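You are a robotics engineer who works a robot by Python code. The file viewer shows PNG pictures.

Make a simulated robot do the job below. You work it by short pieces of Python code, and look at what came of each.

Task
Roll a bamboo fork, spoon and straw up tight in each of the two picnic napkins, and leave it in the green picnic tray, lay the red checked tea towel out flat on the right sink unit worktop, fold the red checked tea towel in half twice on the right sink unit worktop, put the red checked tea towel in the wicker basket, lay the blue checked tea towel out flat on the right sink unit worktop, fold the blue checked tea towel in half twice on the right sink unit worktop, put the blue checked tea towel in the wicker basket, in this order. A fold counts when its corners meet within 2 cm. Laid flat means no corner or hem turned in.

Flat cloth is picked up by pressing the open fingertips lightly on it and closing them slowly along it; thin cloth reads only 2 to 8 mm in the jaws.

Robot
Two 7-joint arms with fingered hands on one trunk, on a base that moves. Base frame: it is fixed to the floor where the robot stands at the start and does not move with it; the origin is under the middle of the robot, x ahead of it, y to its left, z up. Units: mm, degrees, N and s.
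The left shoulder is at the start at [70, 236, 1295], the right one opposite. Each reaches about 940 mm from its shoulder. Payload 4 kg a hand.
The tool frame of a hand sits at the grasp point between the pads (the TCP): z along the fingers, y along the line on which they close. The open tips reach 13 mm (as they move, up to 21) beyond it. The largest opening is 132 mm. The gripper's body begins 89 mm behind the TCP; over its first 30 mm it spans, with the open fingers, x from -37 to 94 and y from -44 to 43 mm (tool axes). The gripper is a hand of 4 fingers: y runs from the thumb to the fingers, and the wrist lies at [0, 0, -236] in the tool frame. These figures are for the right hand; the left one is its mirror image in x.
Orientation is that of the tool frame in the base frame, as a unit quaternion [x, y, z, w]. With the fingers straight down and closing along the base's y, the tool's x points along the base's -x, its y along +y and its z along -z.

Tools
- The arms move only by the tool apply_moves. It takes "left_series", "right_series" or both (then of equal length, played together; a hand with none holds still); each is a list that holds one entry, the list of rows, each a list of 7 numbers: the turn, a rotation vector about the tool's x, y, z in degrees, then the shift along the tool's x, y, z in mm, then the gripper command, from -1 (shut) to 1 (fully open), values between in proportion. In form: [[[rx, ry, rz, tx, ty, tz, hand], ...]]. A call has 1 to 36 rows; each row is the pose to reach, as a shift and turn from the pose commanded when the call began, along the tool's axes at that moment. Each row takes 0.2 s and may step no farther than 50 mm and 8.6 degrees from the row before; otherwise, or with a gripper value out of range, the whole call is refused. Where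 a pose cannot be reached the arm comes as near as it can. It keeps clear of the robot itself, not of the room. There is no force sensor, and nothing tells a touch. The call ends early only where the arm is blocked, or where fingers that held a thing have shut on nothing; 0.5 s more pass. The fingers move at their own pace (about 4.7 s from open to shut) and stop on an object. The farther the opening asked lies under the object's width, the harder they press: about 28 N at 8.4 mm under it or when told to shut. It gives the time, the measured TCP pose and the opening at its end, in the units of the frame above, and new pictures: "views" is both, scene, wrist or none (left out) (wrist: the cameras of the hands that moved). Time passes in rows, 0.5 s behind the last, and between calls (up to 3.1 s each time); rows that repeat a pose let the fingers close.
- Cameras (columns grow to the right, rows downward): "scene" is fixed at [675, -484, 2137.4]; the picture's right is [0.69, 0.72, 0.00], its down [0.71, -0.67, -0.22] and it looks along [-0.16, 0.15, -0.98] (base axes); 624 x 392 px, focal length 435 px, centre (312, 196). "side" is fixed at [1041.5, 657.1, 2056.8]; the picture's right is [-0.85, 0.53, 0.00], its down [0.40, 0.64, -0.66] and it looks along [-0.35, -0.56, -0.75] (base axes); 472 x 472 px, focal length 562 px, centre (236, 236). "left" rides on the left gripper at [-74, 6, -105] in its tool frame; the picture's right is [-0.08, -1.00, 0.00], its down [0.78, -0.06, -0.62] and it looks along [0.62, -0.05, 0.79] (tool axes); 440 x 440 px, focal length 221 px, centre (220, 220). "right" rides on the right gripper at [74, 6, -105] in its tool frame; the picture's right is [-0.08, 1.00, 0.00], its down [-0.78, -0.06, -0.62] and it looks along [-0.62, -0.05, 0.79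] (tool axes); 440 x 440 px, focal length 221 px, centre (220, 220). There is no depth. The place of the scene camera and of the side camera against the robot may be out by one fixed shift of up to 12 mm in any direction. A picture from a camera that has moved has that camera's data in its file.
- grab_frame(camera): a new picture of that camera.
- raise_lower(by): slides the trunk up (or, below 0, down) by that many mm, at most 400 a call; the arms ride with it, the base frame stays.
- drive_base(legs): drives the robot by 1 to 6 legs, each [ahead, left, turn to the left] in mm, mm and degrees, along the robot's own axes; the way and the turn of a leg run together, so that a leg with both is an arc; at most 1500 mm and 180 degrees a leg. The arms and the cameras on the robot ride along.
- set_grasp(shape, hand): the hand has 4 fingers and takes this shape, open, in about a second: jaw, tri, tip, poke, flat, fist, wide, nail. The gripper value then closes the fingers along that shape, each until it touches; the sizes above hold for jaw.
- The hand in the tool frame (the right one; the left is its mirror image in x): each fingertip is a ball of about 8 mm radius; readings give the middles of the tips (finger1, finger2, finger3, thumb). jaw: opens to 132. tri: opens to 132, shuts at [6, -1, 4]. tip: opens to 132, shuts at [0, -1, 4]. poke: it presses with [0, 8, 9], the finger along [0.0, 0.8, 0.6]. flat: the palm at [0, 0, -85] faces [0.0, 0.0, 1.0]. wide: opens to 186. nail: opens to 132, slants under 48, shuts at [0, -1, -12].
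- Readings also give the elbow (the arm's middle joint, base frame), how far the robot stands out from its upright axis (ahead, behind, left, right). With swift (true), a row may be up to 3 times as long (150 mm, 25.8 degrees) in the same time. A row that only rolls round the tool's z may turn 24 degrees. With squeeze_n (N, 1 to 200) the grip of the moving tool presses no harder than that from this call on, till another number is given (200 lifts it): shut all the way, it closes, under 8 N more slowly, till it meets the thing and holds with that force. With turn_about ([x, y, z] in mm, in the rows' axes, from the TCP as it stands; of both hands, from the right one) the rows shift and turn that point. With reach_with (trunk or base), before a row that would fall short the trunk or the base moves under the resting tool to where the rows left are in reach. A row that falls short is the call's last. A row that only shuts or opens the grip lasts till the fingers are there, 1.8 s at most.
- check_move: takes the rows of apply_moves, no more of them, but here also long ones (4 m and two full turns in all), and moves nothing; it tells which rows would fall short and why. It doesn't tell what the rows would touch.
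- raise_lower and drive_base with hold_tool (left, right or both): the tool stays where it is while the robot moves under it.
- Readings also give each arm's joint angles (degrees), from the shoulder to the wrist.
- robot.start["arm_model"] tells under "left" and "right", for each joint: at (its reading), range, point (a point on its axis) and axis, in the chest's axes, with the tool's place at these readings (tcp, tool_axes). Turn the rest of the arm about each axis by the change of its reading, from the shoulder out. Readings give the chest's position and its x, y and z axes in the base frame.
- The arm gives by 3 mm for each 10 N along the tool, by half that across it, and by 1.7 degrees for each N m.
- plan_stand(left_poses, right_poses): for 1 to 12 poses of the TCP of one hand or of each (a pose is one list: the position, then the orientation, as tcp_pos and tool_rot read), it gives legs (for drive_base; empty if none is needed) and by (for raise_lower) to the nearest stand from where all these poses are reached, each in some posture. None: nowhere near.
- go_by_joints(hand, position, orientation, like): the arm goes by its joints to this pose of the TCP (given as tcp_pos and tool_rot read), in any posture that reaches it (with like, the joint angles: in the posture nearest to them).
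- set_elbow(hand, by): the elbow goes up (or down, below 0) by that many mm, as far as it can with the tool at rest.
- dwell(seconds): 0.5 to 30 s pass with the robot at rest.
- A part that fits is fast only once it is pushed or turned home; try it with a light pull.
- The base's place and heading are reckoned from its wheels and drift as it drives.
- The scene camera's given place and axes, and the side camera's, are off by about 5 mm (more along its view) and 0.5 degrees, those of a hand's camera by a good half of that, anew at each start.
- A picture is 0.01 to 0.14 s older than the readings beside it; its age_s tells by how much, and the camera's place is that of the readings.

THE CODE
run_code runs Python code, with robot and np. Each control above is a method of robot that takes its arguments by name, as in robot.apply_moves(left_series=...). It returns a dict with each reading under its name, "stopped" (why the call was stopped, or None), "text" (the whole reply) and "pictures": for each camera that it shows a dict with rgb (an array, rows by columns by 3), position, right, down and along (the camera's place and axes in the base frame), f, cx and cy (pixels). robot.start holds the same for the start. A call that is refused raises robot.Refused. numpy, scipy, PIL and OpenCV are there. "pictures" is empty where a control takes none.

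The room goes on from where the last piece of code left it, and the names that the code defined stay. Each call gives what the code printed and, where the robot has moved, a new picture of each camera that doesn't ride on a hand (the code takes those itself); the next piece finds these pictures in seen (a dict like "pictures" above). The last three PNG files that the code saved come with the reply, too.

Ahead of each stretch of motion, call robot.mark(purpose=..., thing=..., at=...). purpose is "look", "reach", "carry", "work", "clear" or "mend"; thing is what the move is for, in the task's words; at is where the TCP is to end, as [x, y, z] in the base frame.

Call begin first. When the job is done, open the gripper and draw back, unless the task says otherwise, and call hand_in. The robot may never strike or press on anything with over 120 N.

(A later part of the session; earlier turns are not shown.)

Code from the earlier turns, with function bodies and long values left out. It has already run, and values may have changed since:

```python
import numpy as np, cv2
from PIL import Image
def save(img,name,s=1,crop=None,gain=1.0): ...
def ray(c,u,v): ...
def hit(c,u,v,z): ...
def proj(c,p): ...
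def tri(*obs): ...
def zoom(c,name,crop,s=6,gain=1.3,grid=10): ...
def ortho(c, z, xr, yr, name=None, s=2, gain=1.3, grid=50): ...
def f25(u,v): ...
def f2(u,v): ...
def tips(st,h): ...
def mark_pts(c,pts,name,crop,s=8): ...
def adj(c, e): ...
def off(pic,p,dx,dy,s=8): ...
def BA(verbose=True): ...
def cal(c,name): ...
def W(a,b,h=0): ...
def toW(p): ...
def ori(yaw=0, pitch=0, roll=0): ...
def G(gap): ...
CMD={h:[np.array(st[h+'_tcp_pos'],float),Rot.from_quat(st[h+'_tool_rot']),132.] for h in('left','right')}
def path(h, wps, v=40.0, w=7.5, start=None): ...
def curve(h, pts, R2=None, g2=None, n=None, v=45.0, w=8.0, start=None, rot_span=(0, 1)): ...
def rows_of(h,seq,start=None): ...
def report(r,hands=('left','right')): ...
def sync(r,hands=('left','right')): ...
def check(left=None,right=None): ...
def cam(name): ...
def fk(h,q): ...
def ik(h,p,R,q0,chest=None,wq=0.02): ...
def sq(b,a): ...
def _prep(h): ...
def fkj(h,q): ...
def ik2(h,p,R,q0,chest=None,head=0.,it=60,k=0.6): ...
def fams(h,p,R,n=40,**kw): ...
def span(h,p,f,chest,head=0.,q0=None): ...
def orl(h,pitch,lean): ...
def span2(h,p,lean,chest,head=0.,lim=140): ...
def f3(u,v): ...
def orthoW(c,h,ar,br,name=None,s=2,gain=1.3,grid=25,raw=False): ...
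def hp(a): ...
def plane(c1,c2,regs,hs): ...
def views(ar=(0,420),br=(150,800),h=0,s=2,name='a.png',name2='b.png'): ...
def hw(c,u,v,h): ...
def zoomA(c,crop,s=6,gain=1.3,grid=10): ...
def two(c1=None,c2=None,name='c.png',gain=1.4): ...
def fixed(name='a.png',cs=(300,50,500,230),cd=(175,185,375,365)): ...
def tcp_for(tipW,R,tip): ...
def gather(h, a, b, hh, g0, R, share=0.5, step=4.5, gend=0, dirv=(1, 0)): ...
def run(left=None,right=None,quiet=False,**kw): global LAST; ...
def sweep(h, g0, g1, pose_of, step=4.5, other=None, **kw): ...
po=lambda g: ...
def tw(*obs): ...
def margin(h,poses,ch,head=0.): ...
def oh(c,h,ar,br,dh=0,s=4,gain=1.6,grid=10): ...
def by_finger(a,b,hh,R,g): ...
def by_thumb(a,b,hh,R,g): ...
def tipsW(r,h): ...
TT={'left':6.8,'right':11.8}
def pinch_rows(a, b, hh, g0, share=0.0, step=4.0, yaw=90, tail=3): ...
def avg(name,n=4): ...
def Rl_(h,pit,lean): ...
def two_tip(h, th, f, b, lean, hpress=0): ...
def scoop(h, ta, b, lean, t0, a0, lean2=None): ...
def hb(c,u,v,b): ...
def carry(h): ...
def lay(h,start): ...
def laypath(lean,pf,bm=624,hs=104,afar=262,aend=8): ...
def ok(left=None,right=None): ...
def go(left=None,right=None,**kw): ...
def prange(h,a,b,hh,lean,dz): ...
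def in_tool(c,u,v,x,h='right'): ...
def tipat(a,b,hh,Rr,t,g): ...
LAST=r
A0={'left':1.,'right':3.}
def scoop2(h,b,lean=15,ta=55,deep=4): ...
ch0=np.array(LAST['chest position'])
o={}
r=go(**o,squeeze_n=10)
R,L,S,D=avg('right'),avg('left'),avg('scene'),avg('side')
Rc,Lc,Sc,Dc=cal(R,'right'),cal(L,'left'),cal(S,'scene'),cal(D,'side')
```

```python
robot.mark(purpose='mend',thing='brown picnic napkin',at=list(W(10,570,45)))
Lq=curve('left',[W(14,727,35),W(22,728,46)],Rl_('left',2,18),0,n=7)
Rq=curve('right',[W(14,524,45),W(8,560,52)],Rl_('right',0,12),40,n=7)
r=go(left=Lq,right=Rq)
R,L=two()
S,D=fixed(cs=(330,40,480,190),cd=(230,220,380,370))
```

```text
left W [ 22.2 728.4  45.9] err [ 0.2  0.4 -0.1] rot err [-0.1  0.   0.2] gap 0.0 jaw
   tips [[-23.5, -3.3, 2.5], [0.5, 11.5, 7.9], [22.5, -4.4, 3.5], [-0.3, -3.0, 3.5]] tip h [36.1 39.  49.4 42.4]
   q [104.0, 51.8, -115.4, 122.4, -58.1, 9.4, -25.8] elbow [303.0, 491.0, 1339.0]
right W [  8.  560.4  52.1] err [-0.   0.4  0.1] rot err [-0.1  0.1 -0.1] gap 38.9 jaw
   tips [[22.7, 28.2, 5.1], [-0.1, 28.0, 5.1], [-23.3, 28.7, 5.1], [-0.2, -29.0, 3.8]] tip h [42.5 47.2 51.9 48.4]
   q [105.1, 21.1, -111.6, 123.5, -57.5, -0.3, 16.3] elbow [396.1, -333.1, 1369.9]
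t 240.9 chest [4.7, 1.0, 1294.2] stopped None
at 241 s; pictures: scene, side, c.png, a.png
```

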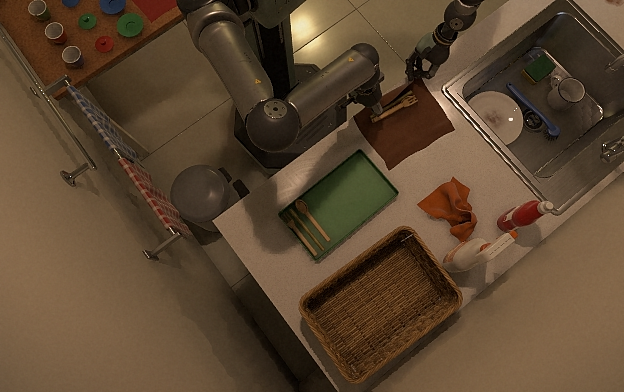

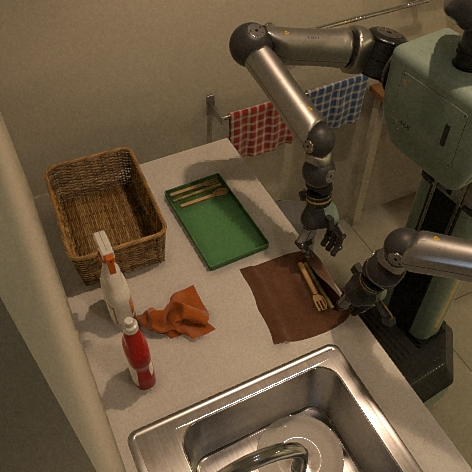

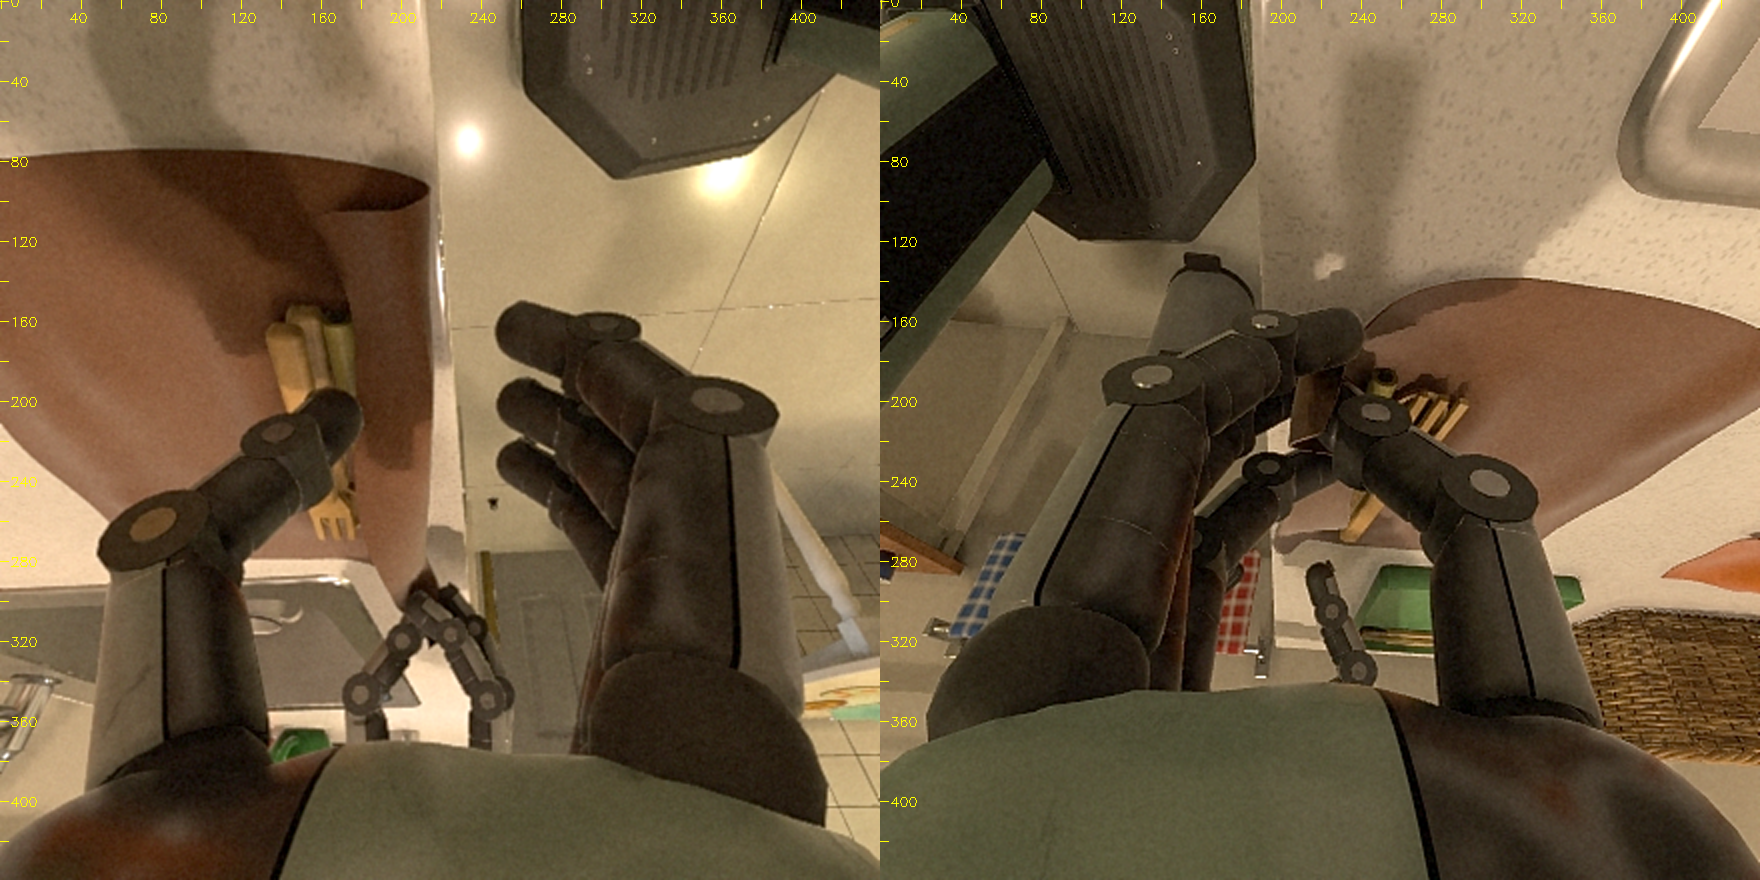

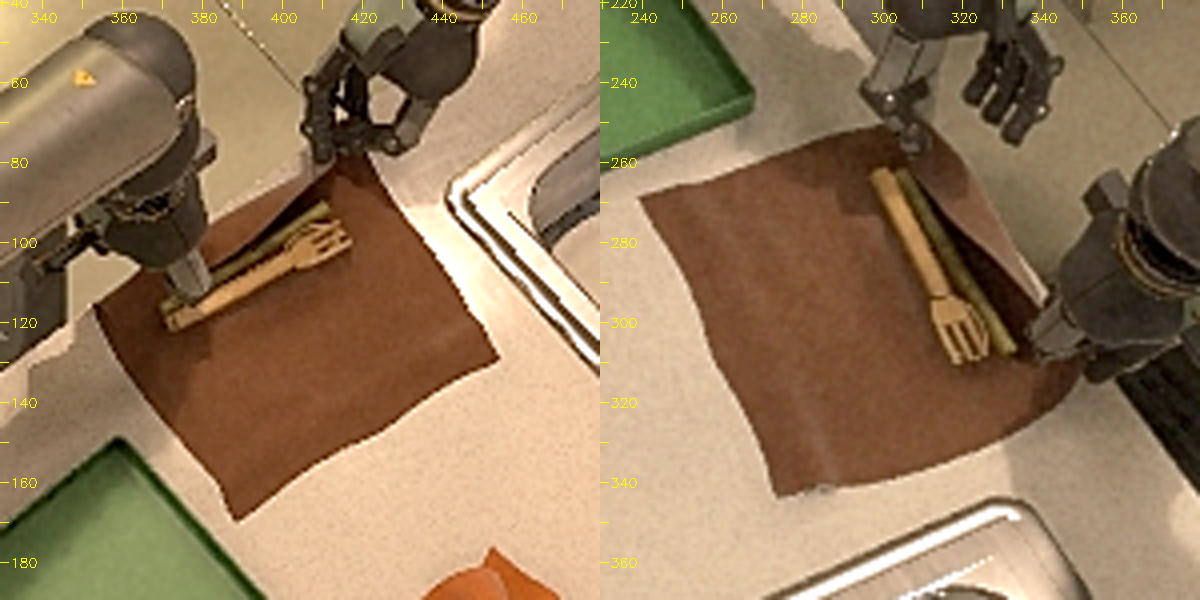

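```python
Rc=cal(R,'right')
print([hw(Rc,160,105,h) for h in(12,16,20,24)],[hw(Rc,214,93,h) for h in(8,12)],hw(Rc,130,76,4.5),hw(Rc,152,153,4.5))
b=523; ln=10
s=curve('right',[W(14,535,48),two_tip('right',(52,26),(-12,28),b,ln)[0]],Rl_('right',2,ln),46,n=4)
way=[((51,17),(-12,19)),((50,13.5),(-11,17.5)),((45,13),(-10,17.5)),((39,13),(-9,17.5)),((33,13),(-8,17.5)),((28,13.5),(-7,17.5)),((24,14),(-5,18)),((21,15),(-3,18)),((19,16),(-1,18))]
s+=[two_tip('right',t,f,b,ln) for t,f in way]
p,Rr,_=s[-1]; s+=[(p,Rr,0.)]*2
robot.mark(purpose='reach',thing='brown picnic napkin',at=list(p))
r=go(right=s,squeeze_n=10); print(tipsW(r,'right'))
R,L=two()
S,D=fixed(cs=(330,40,480,190),cd=(230,220,380,370))
```

```text
[array([ 35.5, 516.3,  12. ]), array([ 34.4, 514.7,  16. ]), array([ 33.3, 513.1,  20. ]), array([ 32.2, 511.5,  24. ])] [array([  4.8, 514.2,   8. ]), array([  4.7, 512.7,  12. ])] [ 49.3 503.1   4.5] [ 52.4 550.6   4.5]
right W [  8.8 522.7  21.6] err [0.1 0.4 0.1] rot err [-0.2 -0.1 -0. ] gap 0.0 jaw
   tips [[23.7, -4.9, 3.1], [-0.2, 6.6, 7.1], [-23.0, -2.0, 2.8], [-0.4, -3.3, 2.3]] tip h [13.7 15.7 22.5 18.9]
   q [101.9, 25.6, -115.4, 118.7, -56.1, 7.3, 7.8] elbow [390.9, -359.8, 1349.0]
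t 245.0 chest [4.6, 0.8, 1294.6] stopped None
[[ 12.6 499.9  13.7]
 [  1.2 524.1  15.7]
 [ 10.9 545.8  22.5]
 [ 11.7 523.5  18.9]]
at 245 s; pictures: scene, side, c.png, a.png
```

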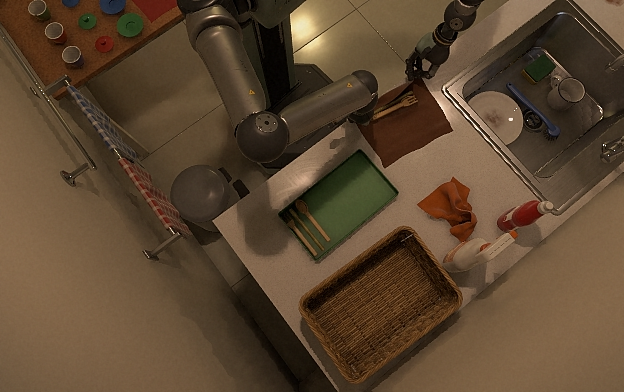

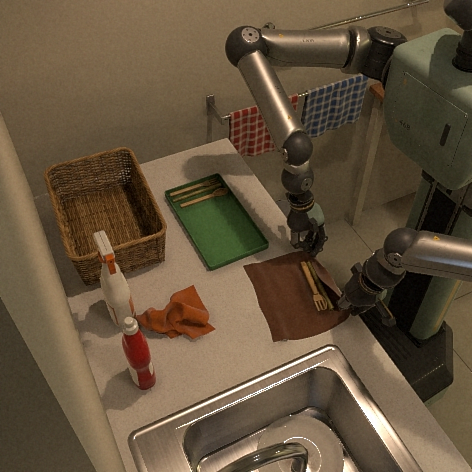

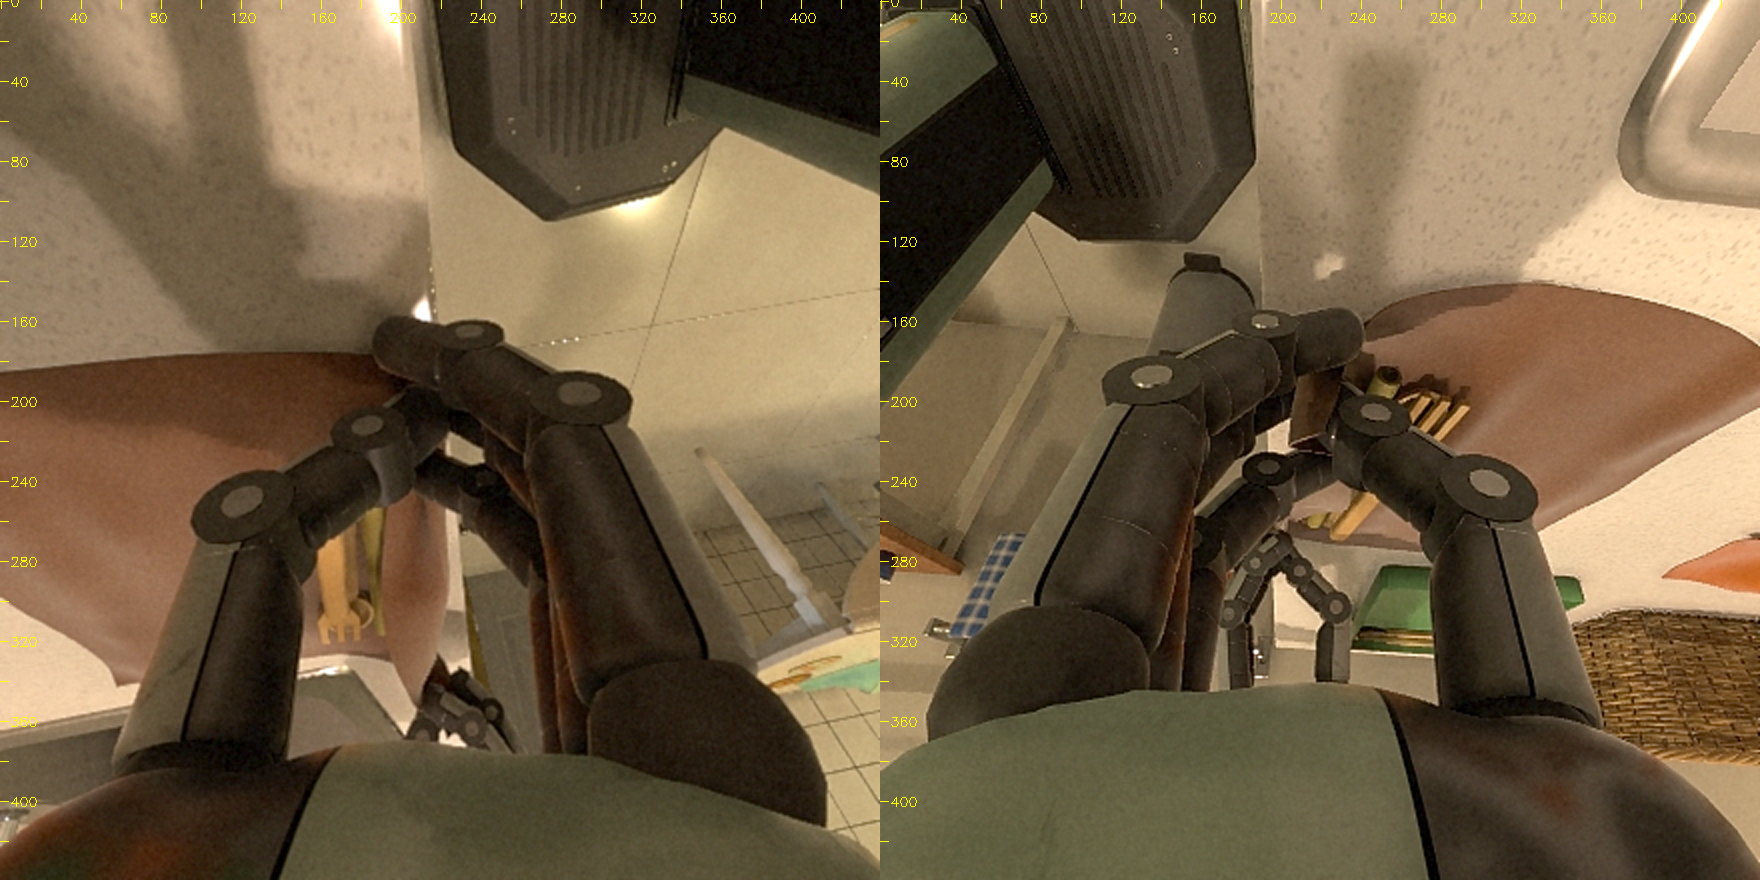

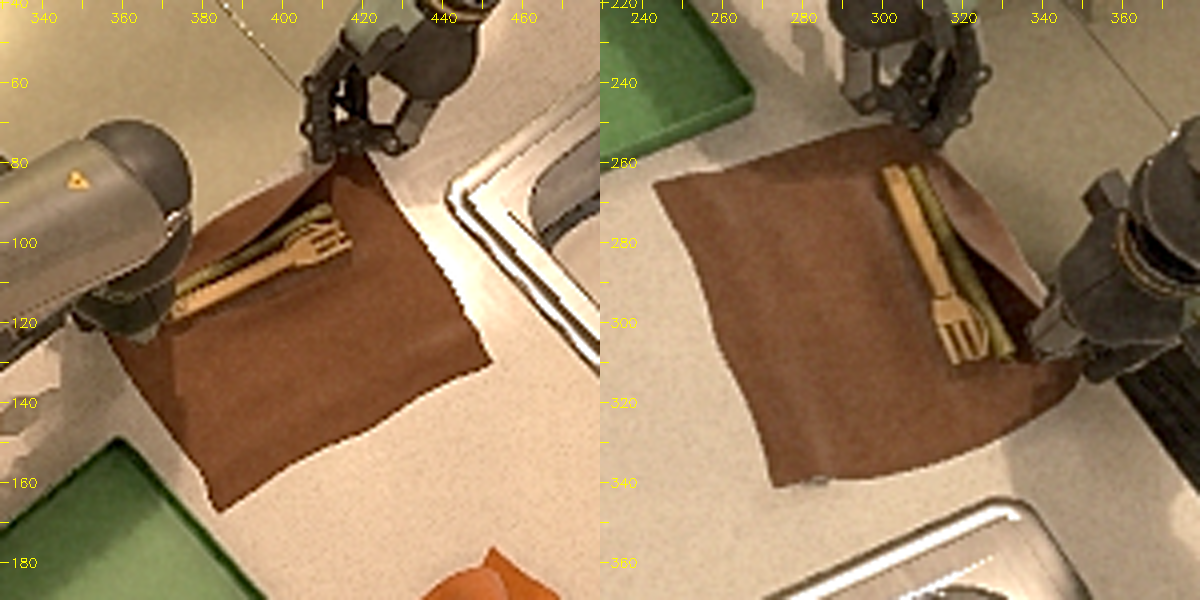

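```python
R,L,S,D=avg('right'),avg('left'),avg('scene'),avg('side'); Rc,Lc,Sc,Dc=cal(R,'right'),cal(L,'left'),cal(S,'scene'),cal(D,'side')
Image.fromarray(np.hstack([zoomA(R,(150,140,270,300),7,3.0),zoomA(L,(170,225,260,315),7*1.25,2.2)[:,:].repeat(1,0) if False else np.pad(zoomA(L,(170,225,260,315),9,2.2),((0,1120-810),(0,0),(0,0)))])).save('a.png')
Image.fromarray(np.hstack([np.array(orthoW(c,hh,(-40,250),(470,780),None,s=2.8,gain=1.5,grid=20)) for c,hh in((Sc,4),(Dc,4))])).save('b.png')
```

```text
at 245 s; pictures: a.png, b.png
```

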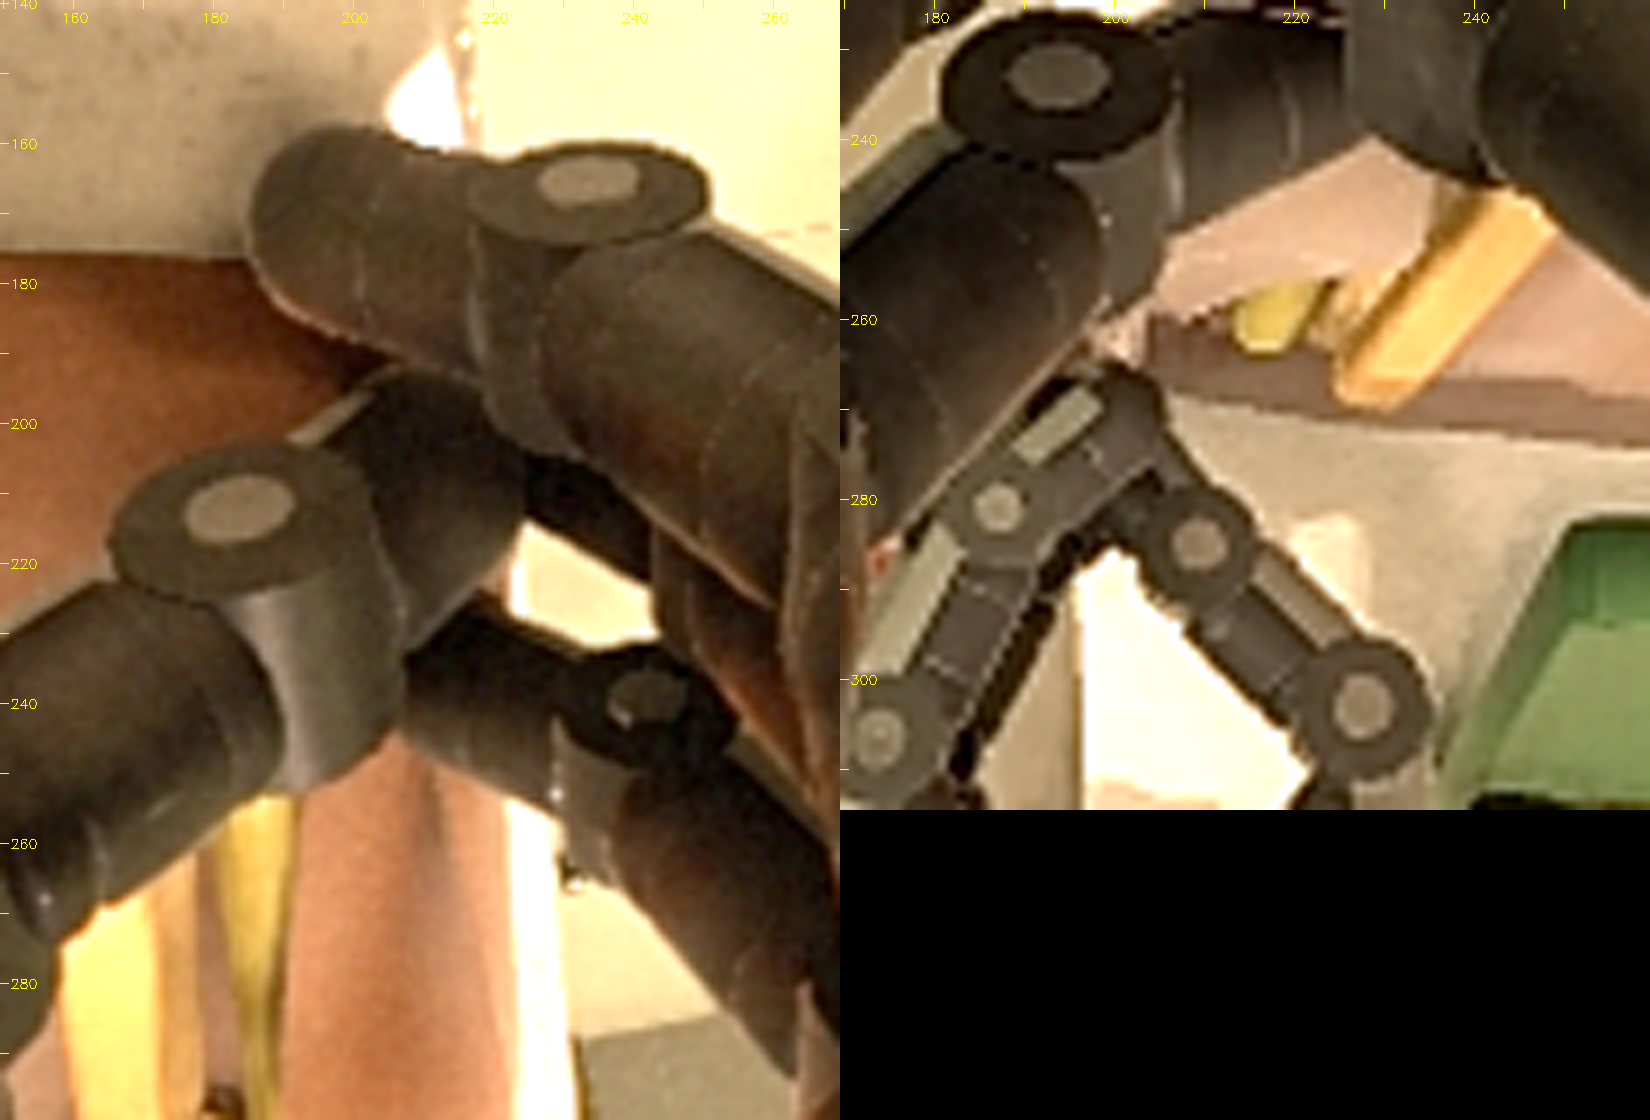

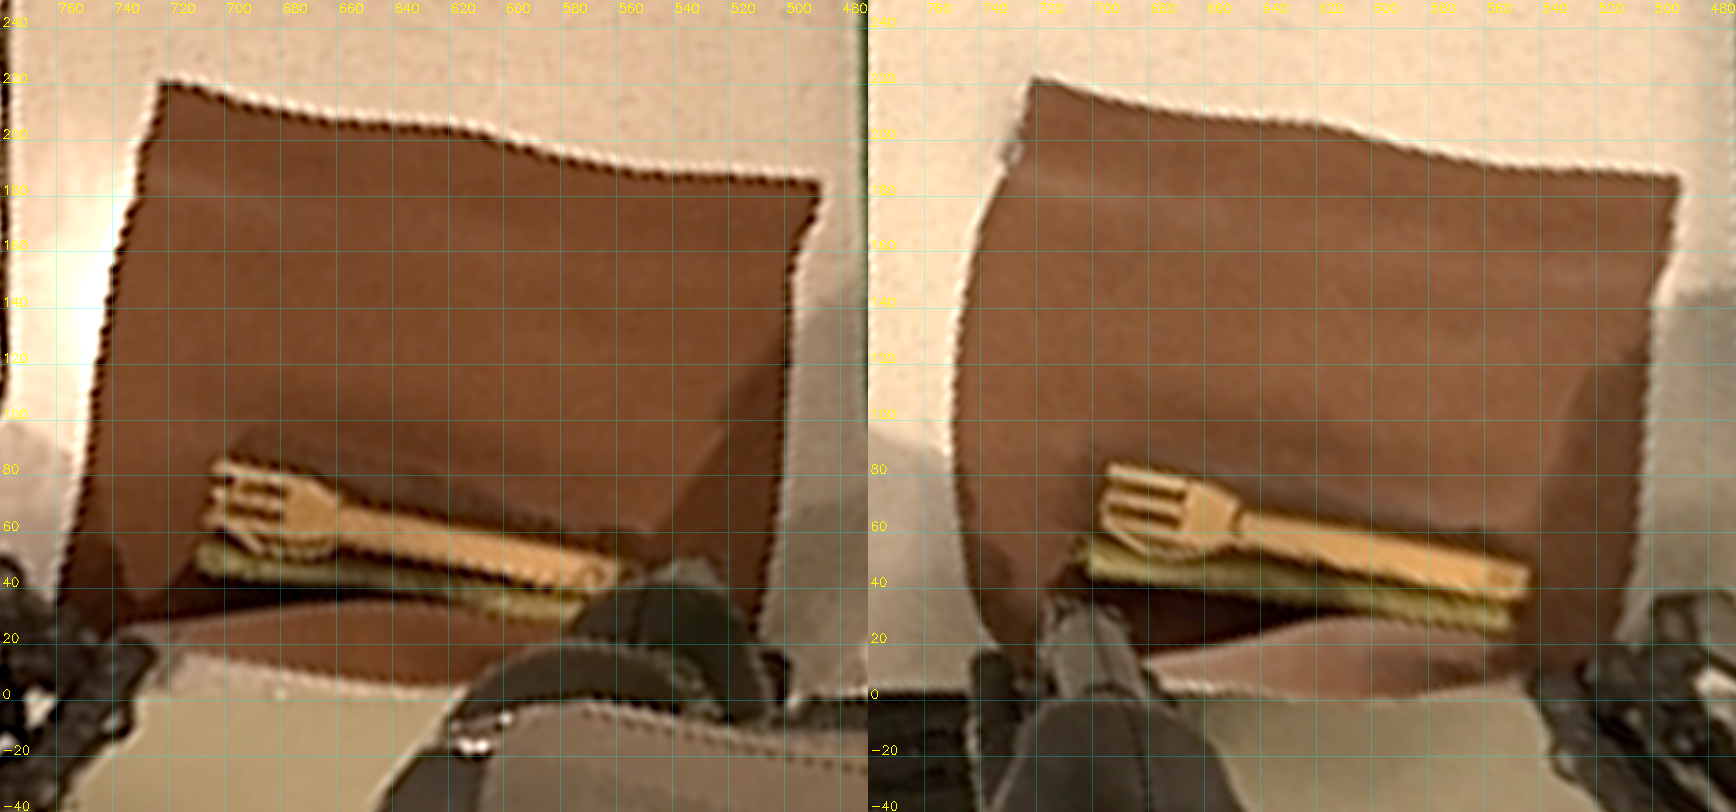

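```python
robot.mark(purpose='work',thing='brown picnic napkin',at=list(W(70,622,32)))
Lq=curve('left',[W(40,727,58),W(70,724,52),W(88,722,34)],ori(82,10,15),0,n=9)
Rq=curve('right',[W(12,523,42),W(30,521,50),W(48,519,38)],ori(82,10,-12),0,n=9)
r=go(left=Lq,right=Rq)
R,L=two()
S,D=fixed(cs=(330,40,480,190),cd=(230,220,380,370))
```

```text
left W [ 87.8 721.7  33.6] err [-0.2 -0.3 -0.4] rot err [-0.  -0.1 -0. ] gap 0.0 jaw
   tips [[-23.5, -3.3, 2.5], [0.5, 11.5, 7.9], [22.5, -4.4, 3.5], [-0.3, -3.0, 3.5]] tip h [24.3 27.8 35.8 29.8]
   q [101.9, 37.3, -116.3, 100.5, -62.1, 22.1, -38.5] elbow [360.0, 423.9, 1342.1]
right W [ 47.2 518.8  37.4] err [-0.8 -0.2 -0.6] rot err [-0.  -0.2 -0.1] gap 0.0 jaw
   tips [[23.7, -4.9, 3.1], [-0.1, 9.0, 7.9], [-23.0, -2.0, 2.8], [0.0, -2.5, 2.5]] tip h [29.1 31.6 38.5 34.5]
   q [102.3, 28.2, -113.9, 112.8, -57.1, 12.9, 9.4] elbow [384.9, -374.1, 1350.0]
t 247.6 chest [5.3, 0.2, 1294.8] stopped None
at 249 s; pictures: scene, side, c.png, a.png
```

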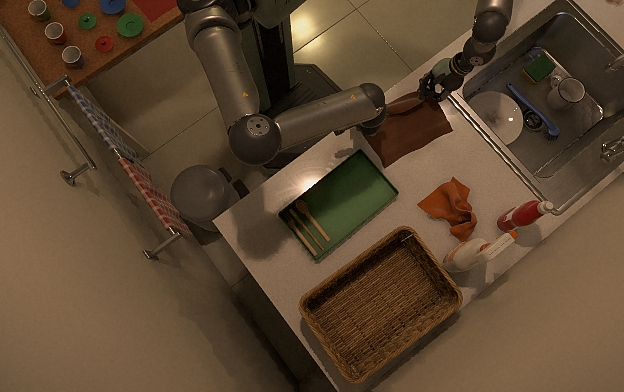

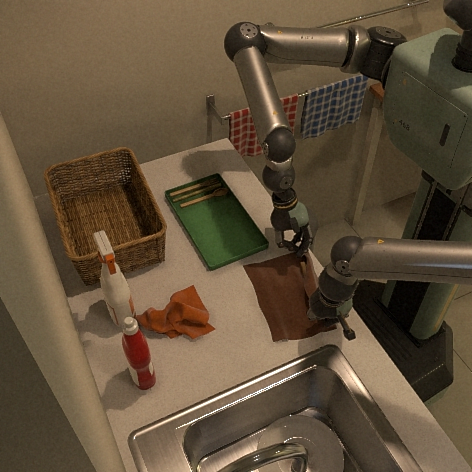

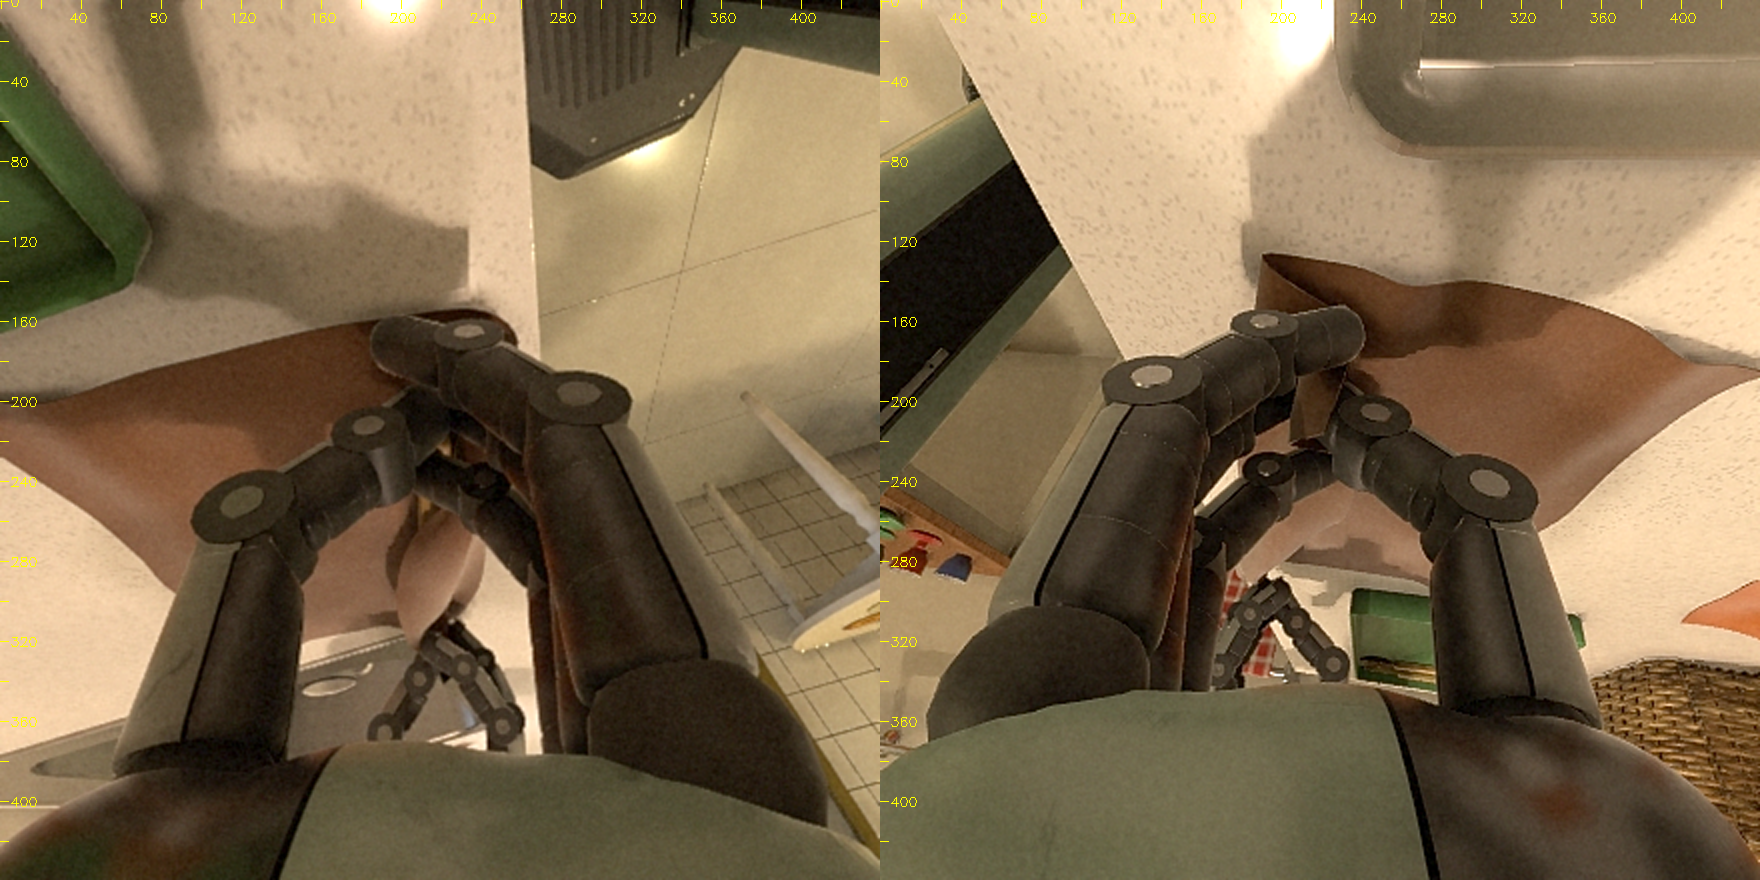

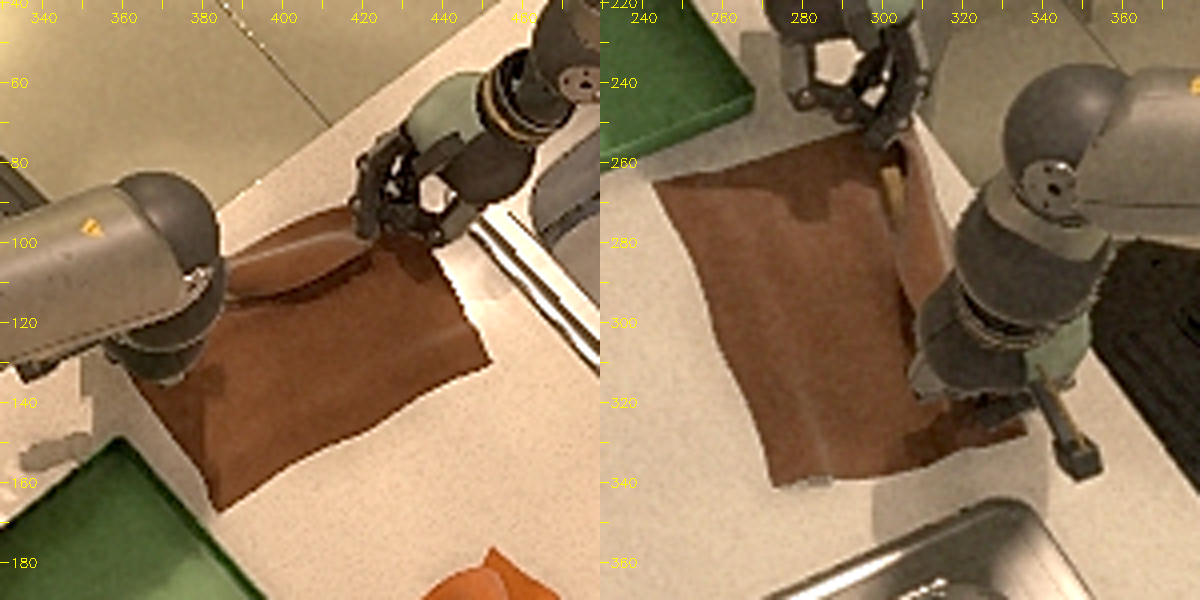

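```python
R,L,S,D=avg('right'),avg('left'),avg('scene'),avg('side'); Rc,Lc,Sc,Dc=cal(R,'right'),cal(L,'left'),cal(S,'scene'),cal(D,'side')
Image.fromarray(np.hstack([zoomA(R,(160,140,290,330),5,2.4),zoomA(L,(150,115,280,305),5,2.0),zoomA(D,(280,235,330,330),10,1.8)])).save('a.png')
Image.fromarray(np.hstack([np.array(orthoW(c,hh,(-40,250),(470,780),None,s=2.8,gain=1.5,grid=20)) for c,hh in((Sc,10),(Dc,10))])).save('b.png')
```

```text
at 252 s; pictures: a.png, b.png
```

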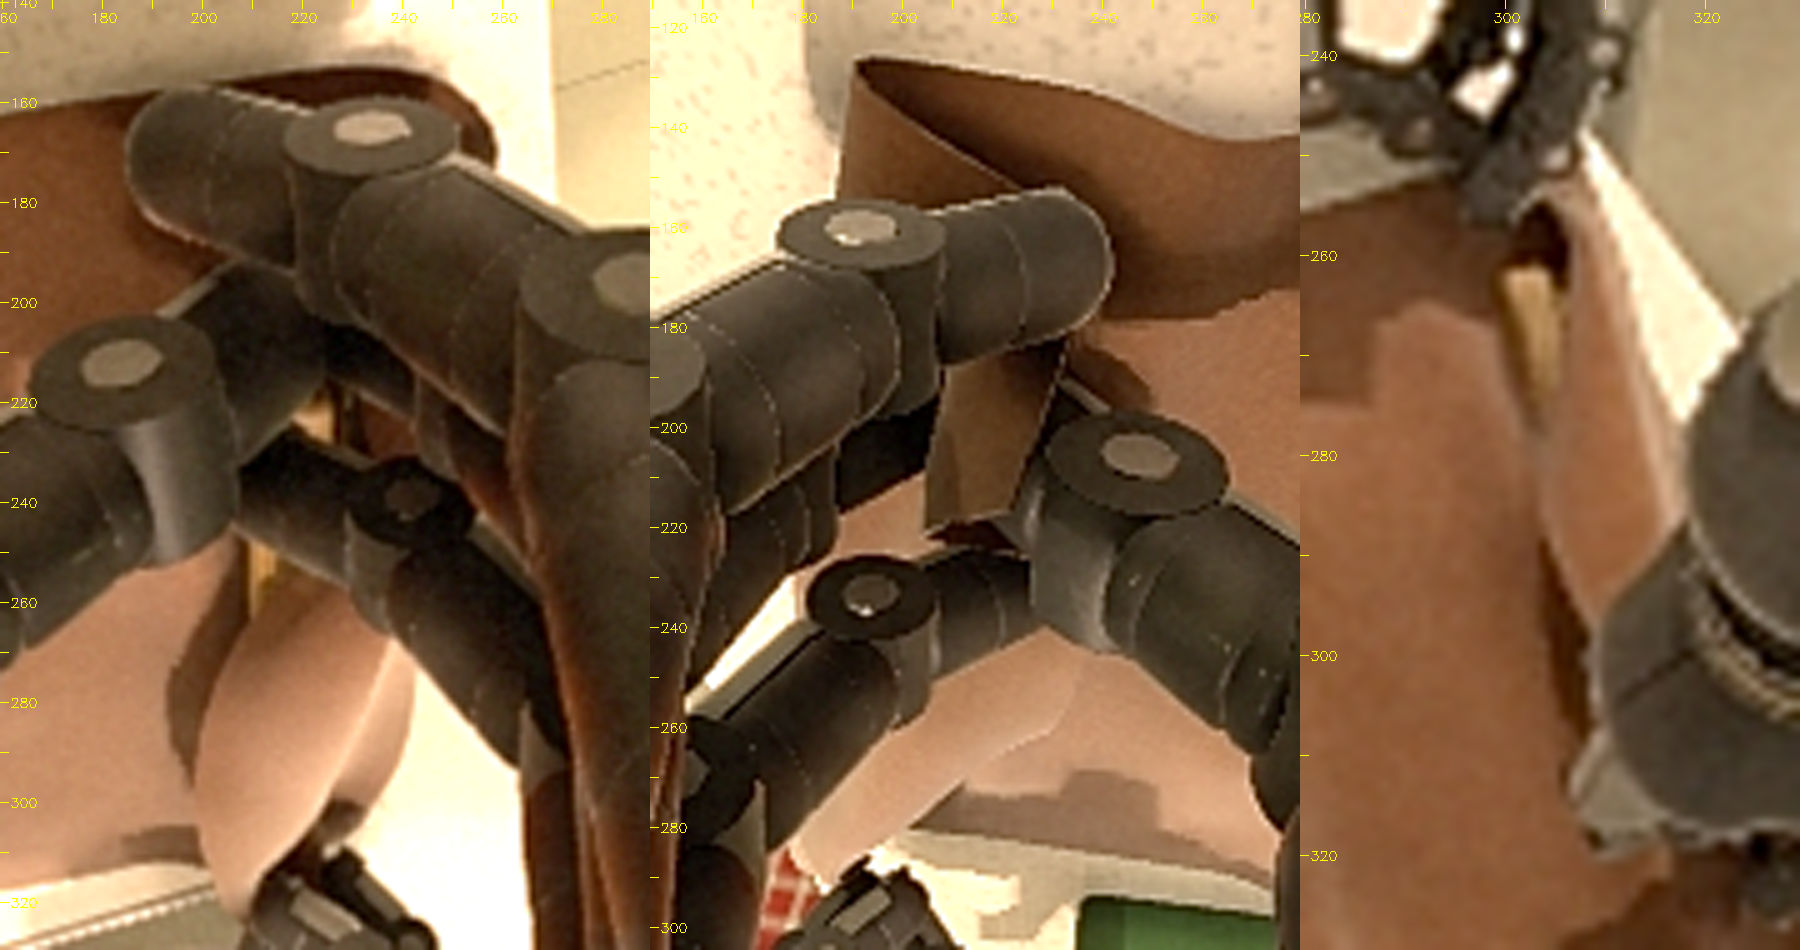

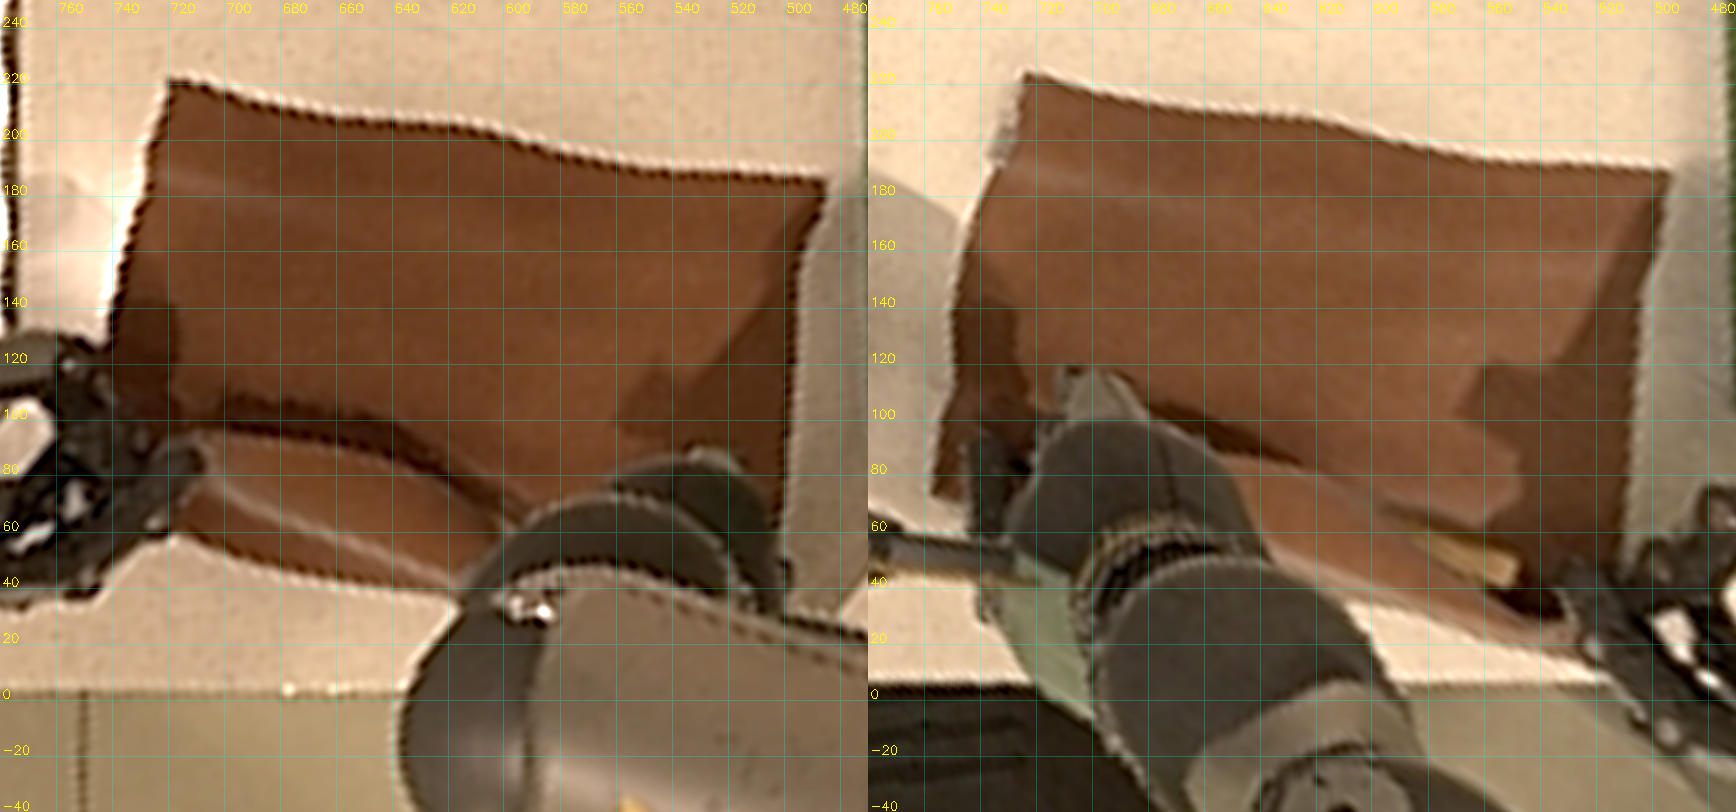

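```python
Rq=curve('right',[W(58,516,37),W(68,515,34)],None,0,n=4)
r=go(right=Rq)
R,L,S,D=avg('right'),avg('left'),avg('scene'),avg('side'); Rc,Lc,Sc,Dc=cal(R,'right'),cal(L,'left'),cal(S,'scene'),cal(D,'side')
Image.fromarray(np.hstack([zoomA(R,(170,130,300,320),5,2.4),zoomA(L,(150,115,280,305),5,2.0),zoomA(D,(270,235,320,330),10,1.8)])).save('a.png')
```

```text
right W [ 67.9 514.2  33.6] err [-0.1 -0.8 -0.4] rot err [-0.  -0.2 -0.1] gap 0.0 jaw
   tips [[23.4, 2.4, 4.7], [0.1, 9.0, 6.8], [-22.8, 2.4, 5.0], [-0.1, -6.4, 3.5]] tip h [25.3 28.8 33.4 29. ]
   q [102.9, 27.7, -115.7, 109.0, -56.1, 14.9, 6.4] elbow [386.0, -372.0, 1352.9]
t 256.0 chest [5.2, 0.1, 1294.4] stopped None
at 258 s; pictures: scene, side, a.png
```

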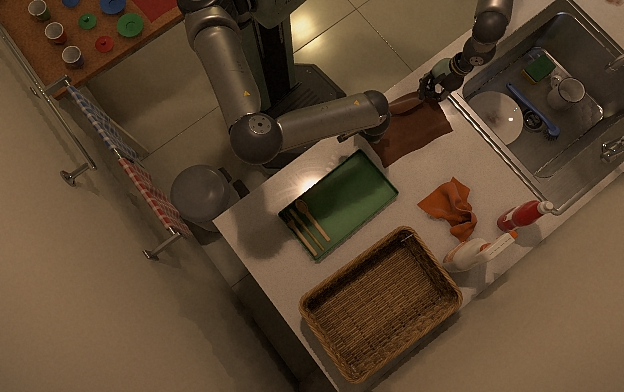

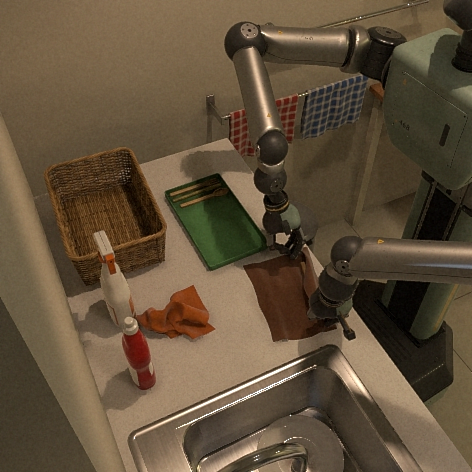

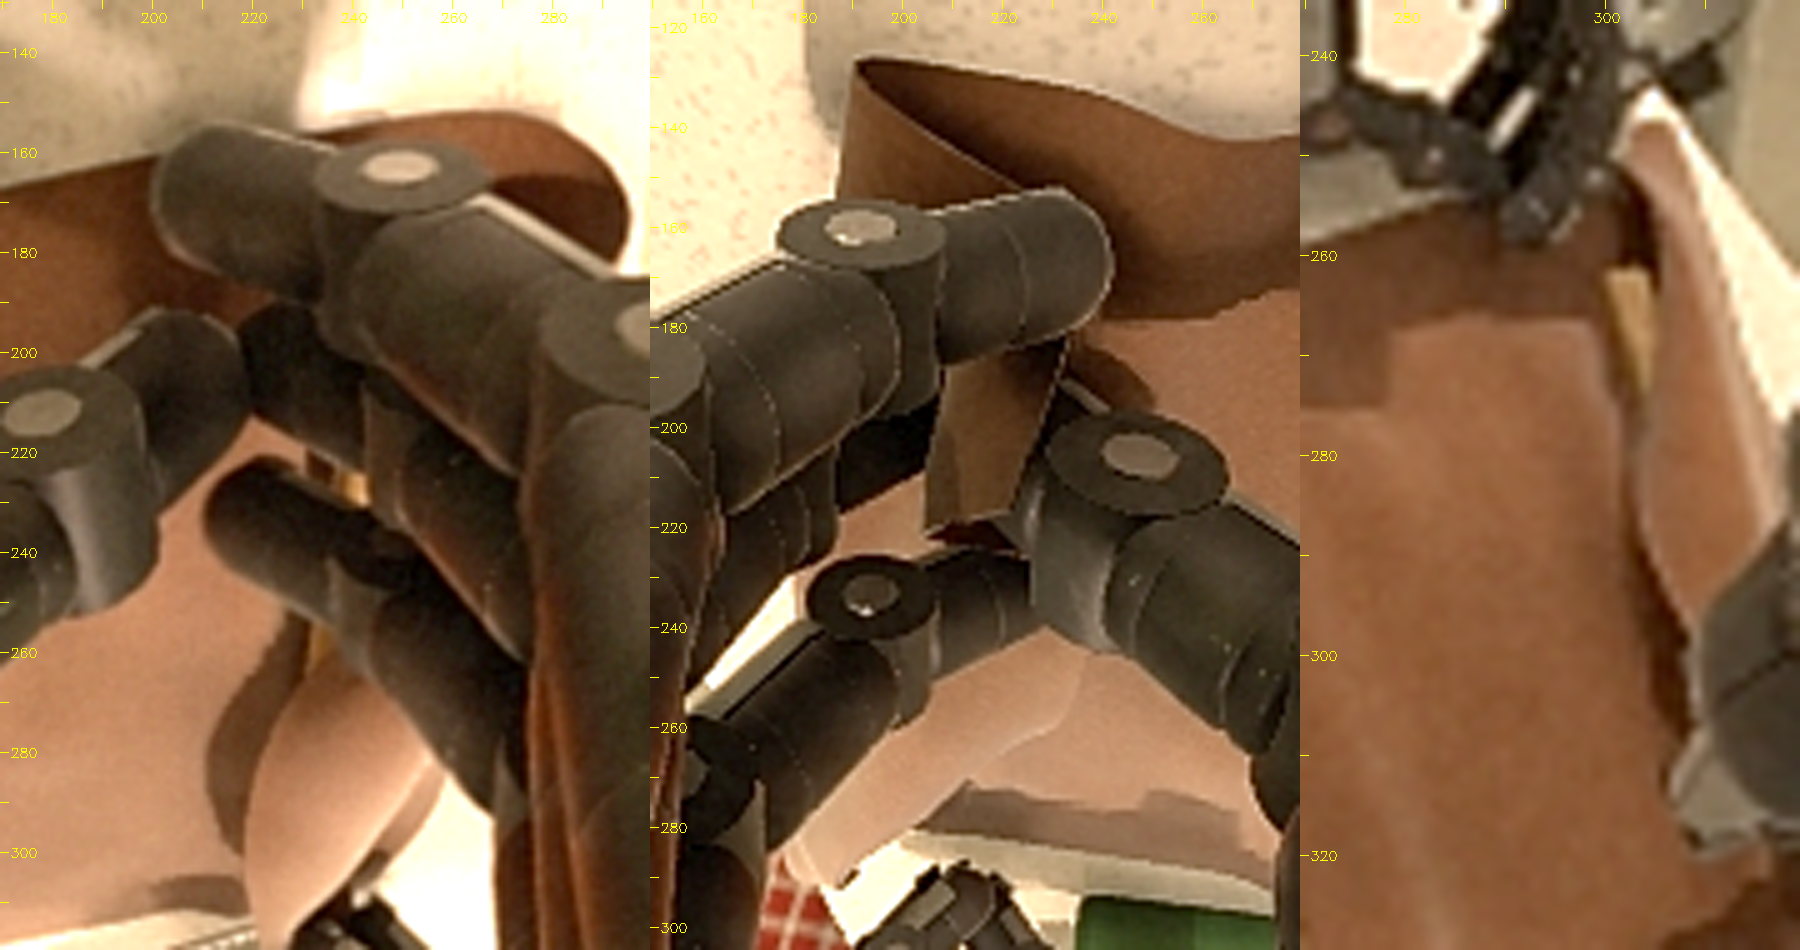

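```python
robot.mark(purpose='mend',thing='brown picnic napkin',at=list(W(25,535,30)))
Rq=curve('right',[W(70,514,62),W(45,520,75),W(26,533,62)],ori(80,0,-10),36,n=7)
r=go(right=Rq)
R,L,S,D=avg('right'),avg('left'),avg('scene'),avg('side'); Rc,Lc,Sc,Dc=cal(R,'right'),cal(L,'left'),cal(S,'scene'),cal(D,'side')
Image.fromarray(np.hstack([zoomA(R,(150,90,280,280),5,2.2),zoomA(L,(150,140,280,330),5,2.0),zoomA(D,(280,225,330,320),10,1.8)])).save('a.png')
```

```text
right W [ 26.3 533.3  62. ] err [0.3 0.3 0. ] rot err [-0.1 -0.1 -0.1] gap 37.4 jaw
   tips [[22.3, 25.8, 4.9], [-0.8, 27.0, 5.3], [-22.4, 25.4, 5.1], [-0.1, -27.8, 2.7]] tip h [54.1 57.8 61.7 58.5]
   q [106.6, 24.6, -111.5, 123.1, -59.9, 2.5, 22.8] elbow [388.0, -354.0, 1377.1]
t 259.6 chest [4.8, 0.1, 1294.4] stopped None
at 260 s; pictures: scene, side, a.png
```

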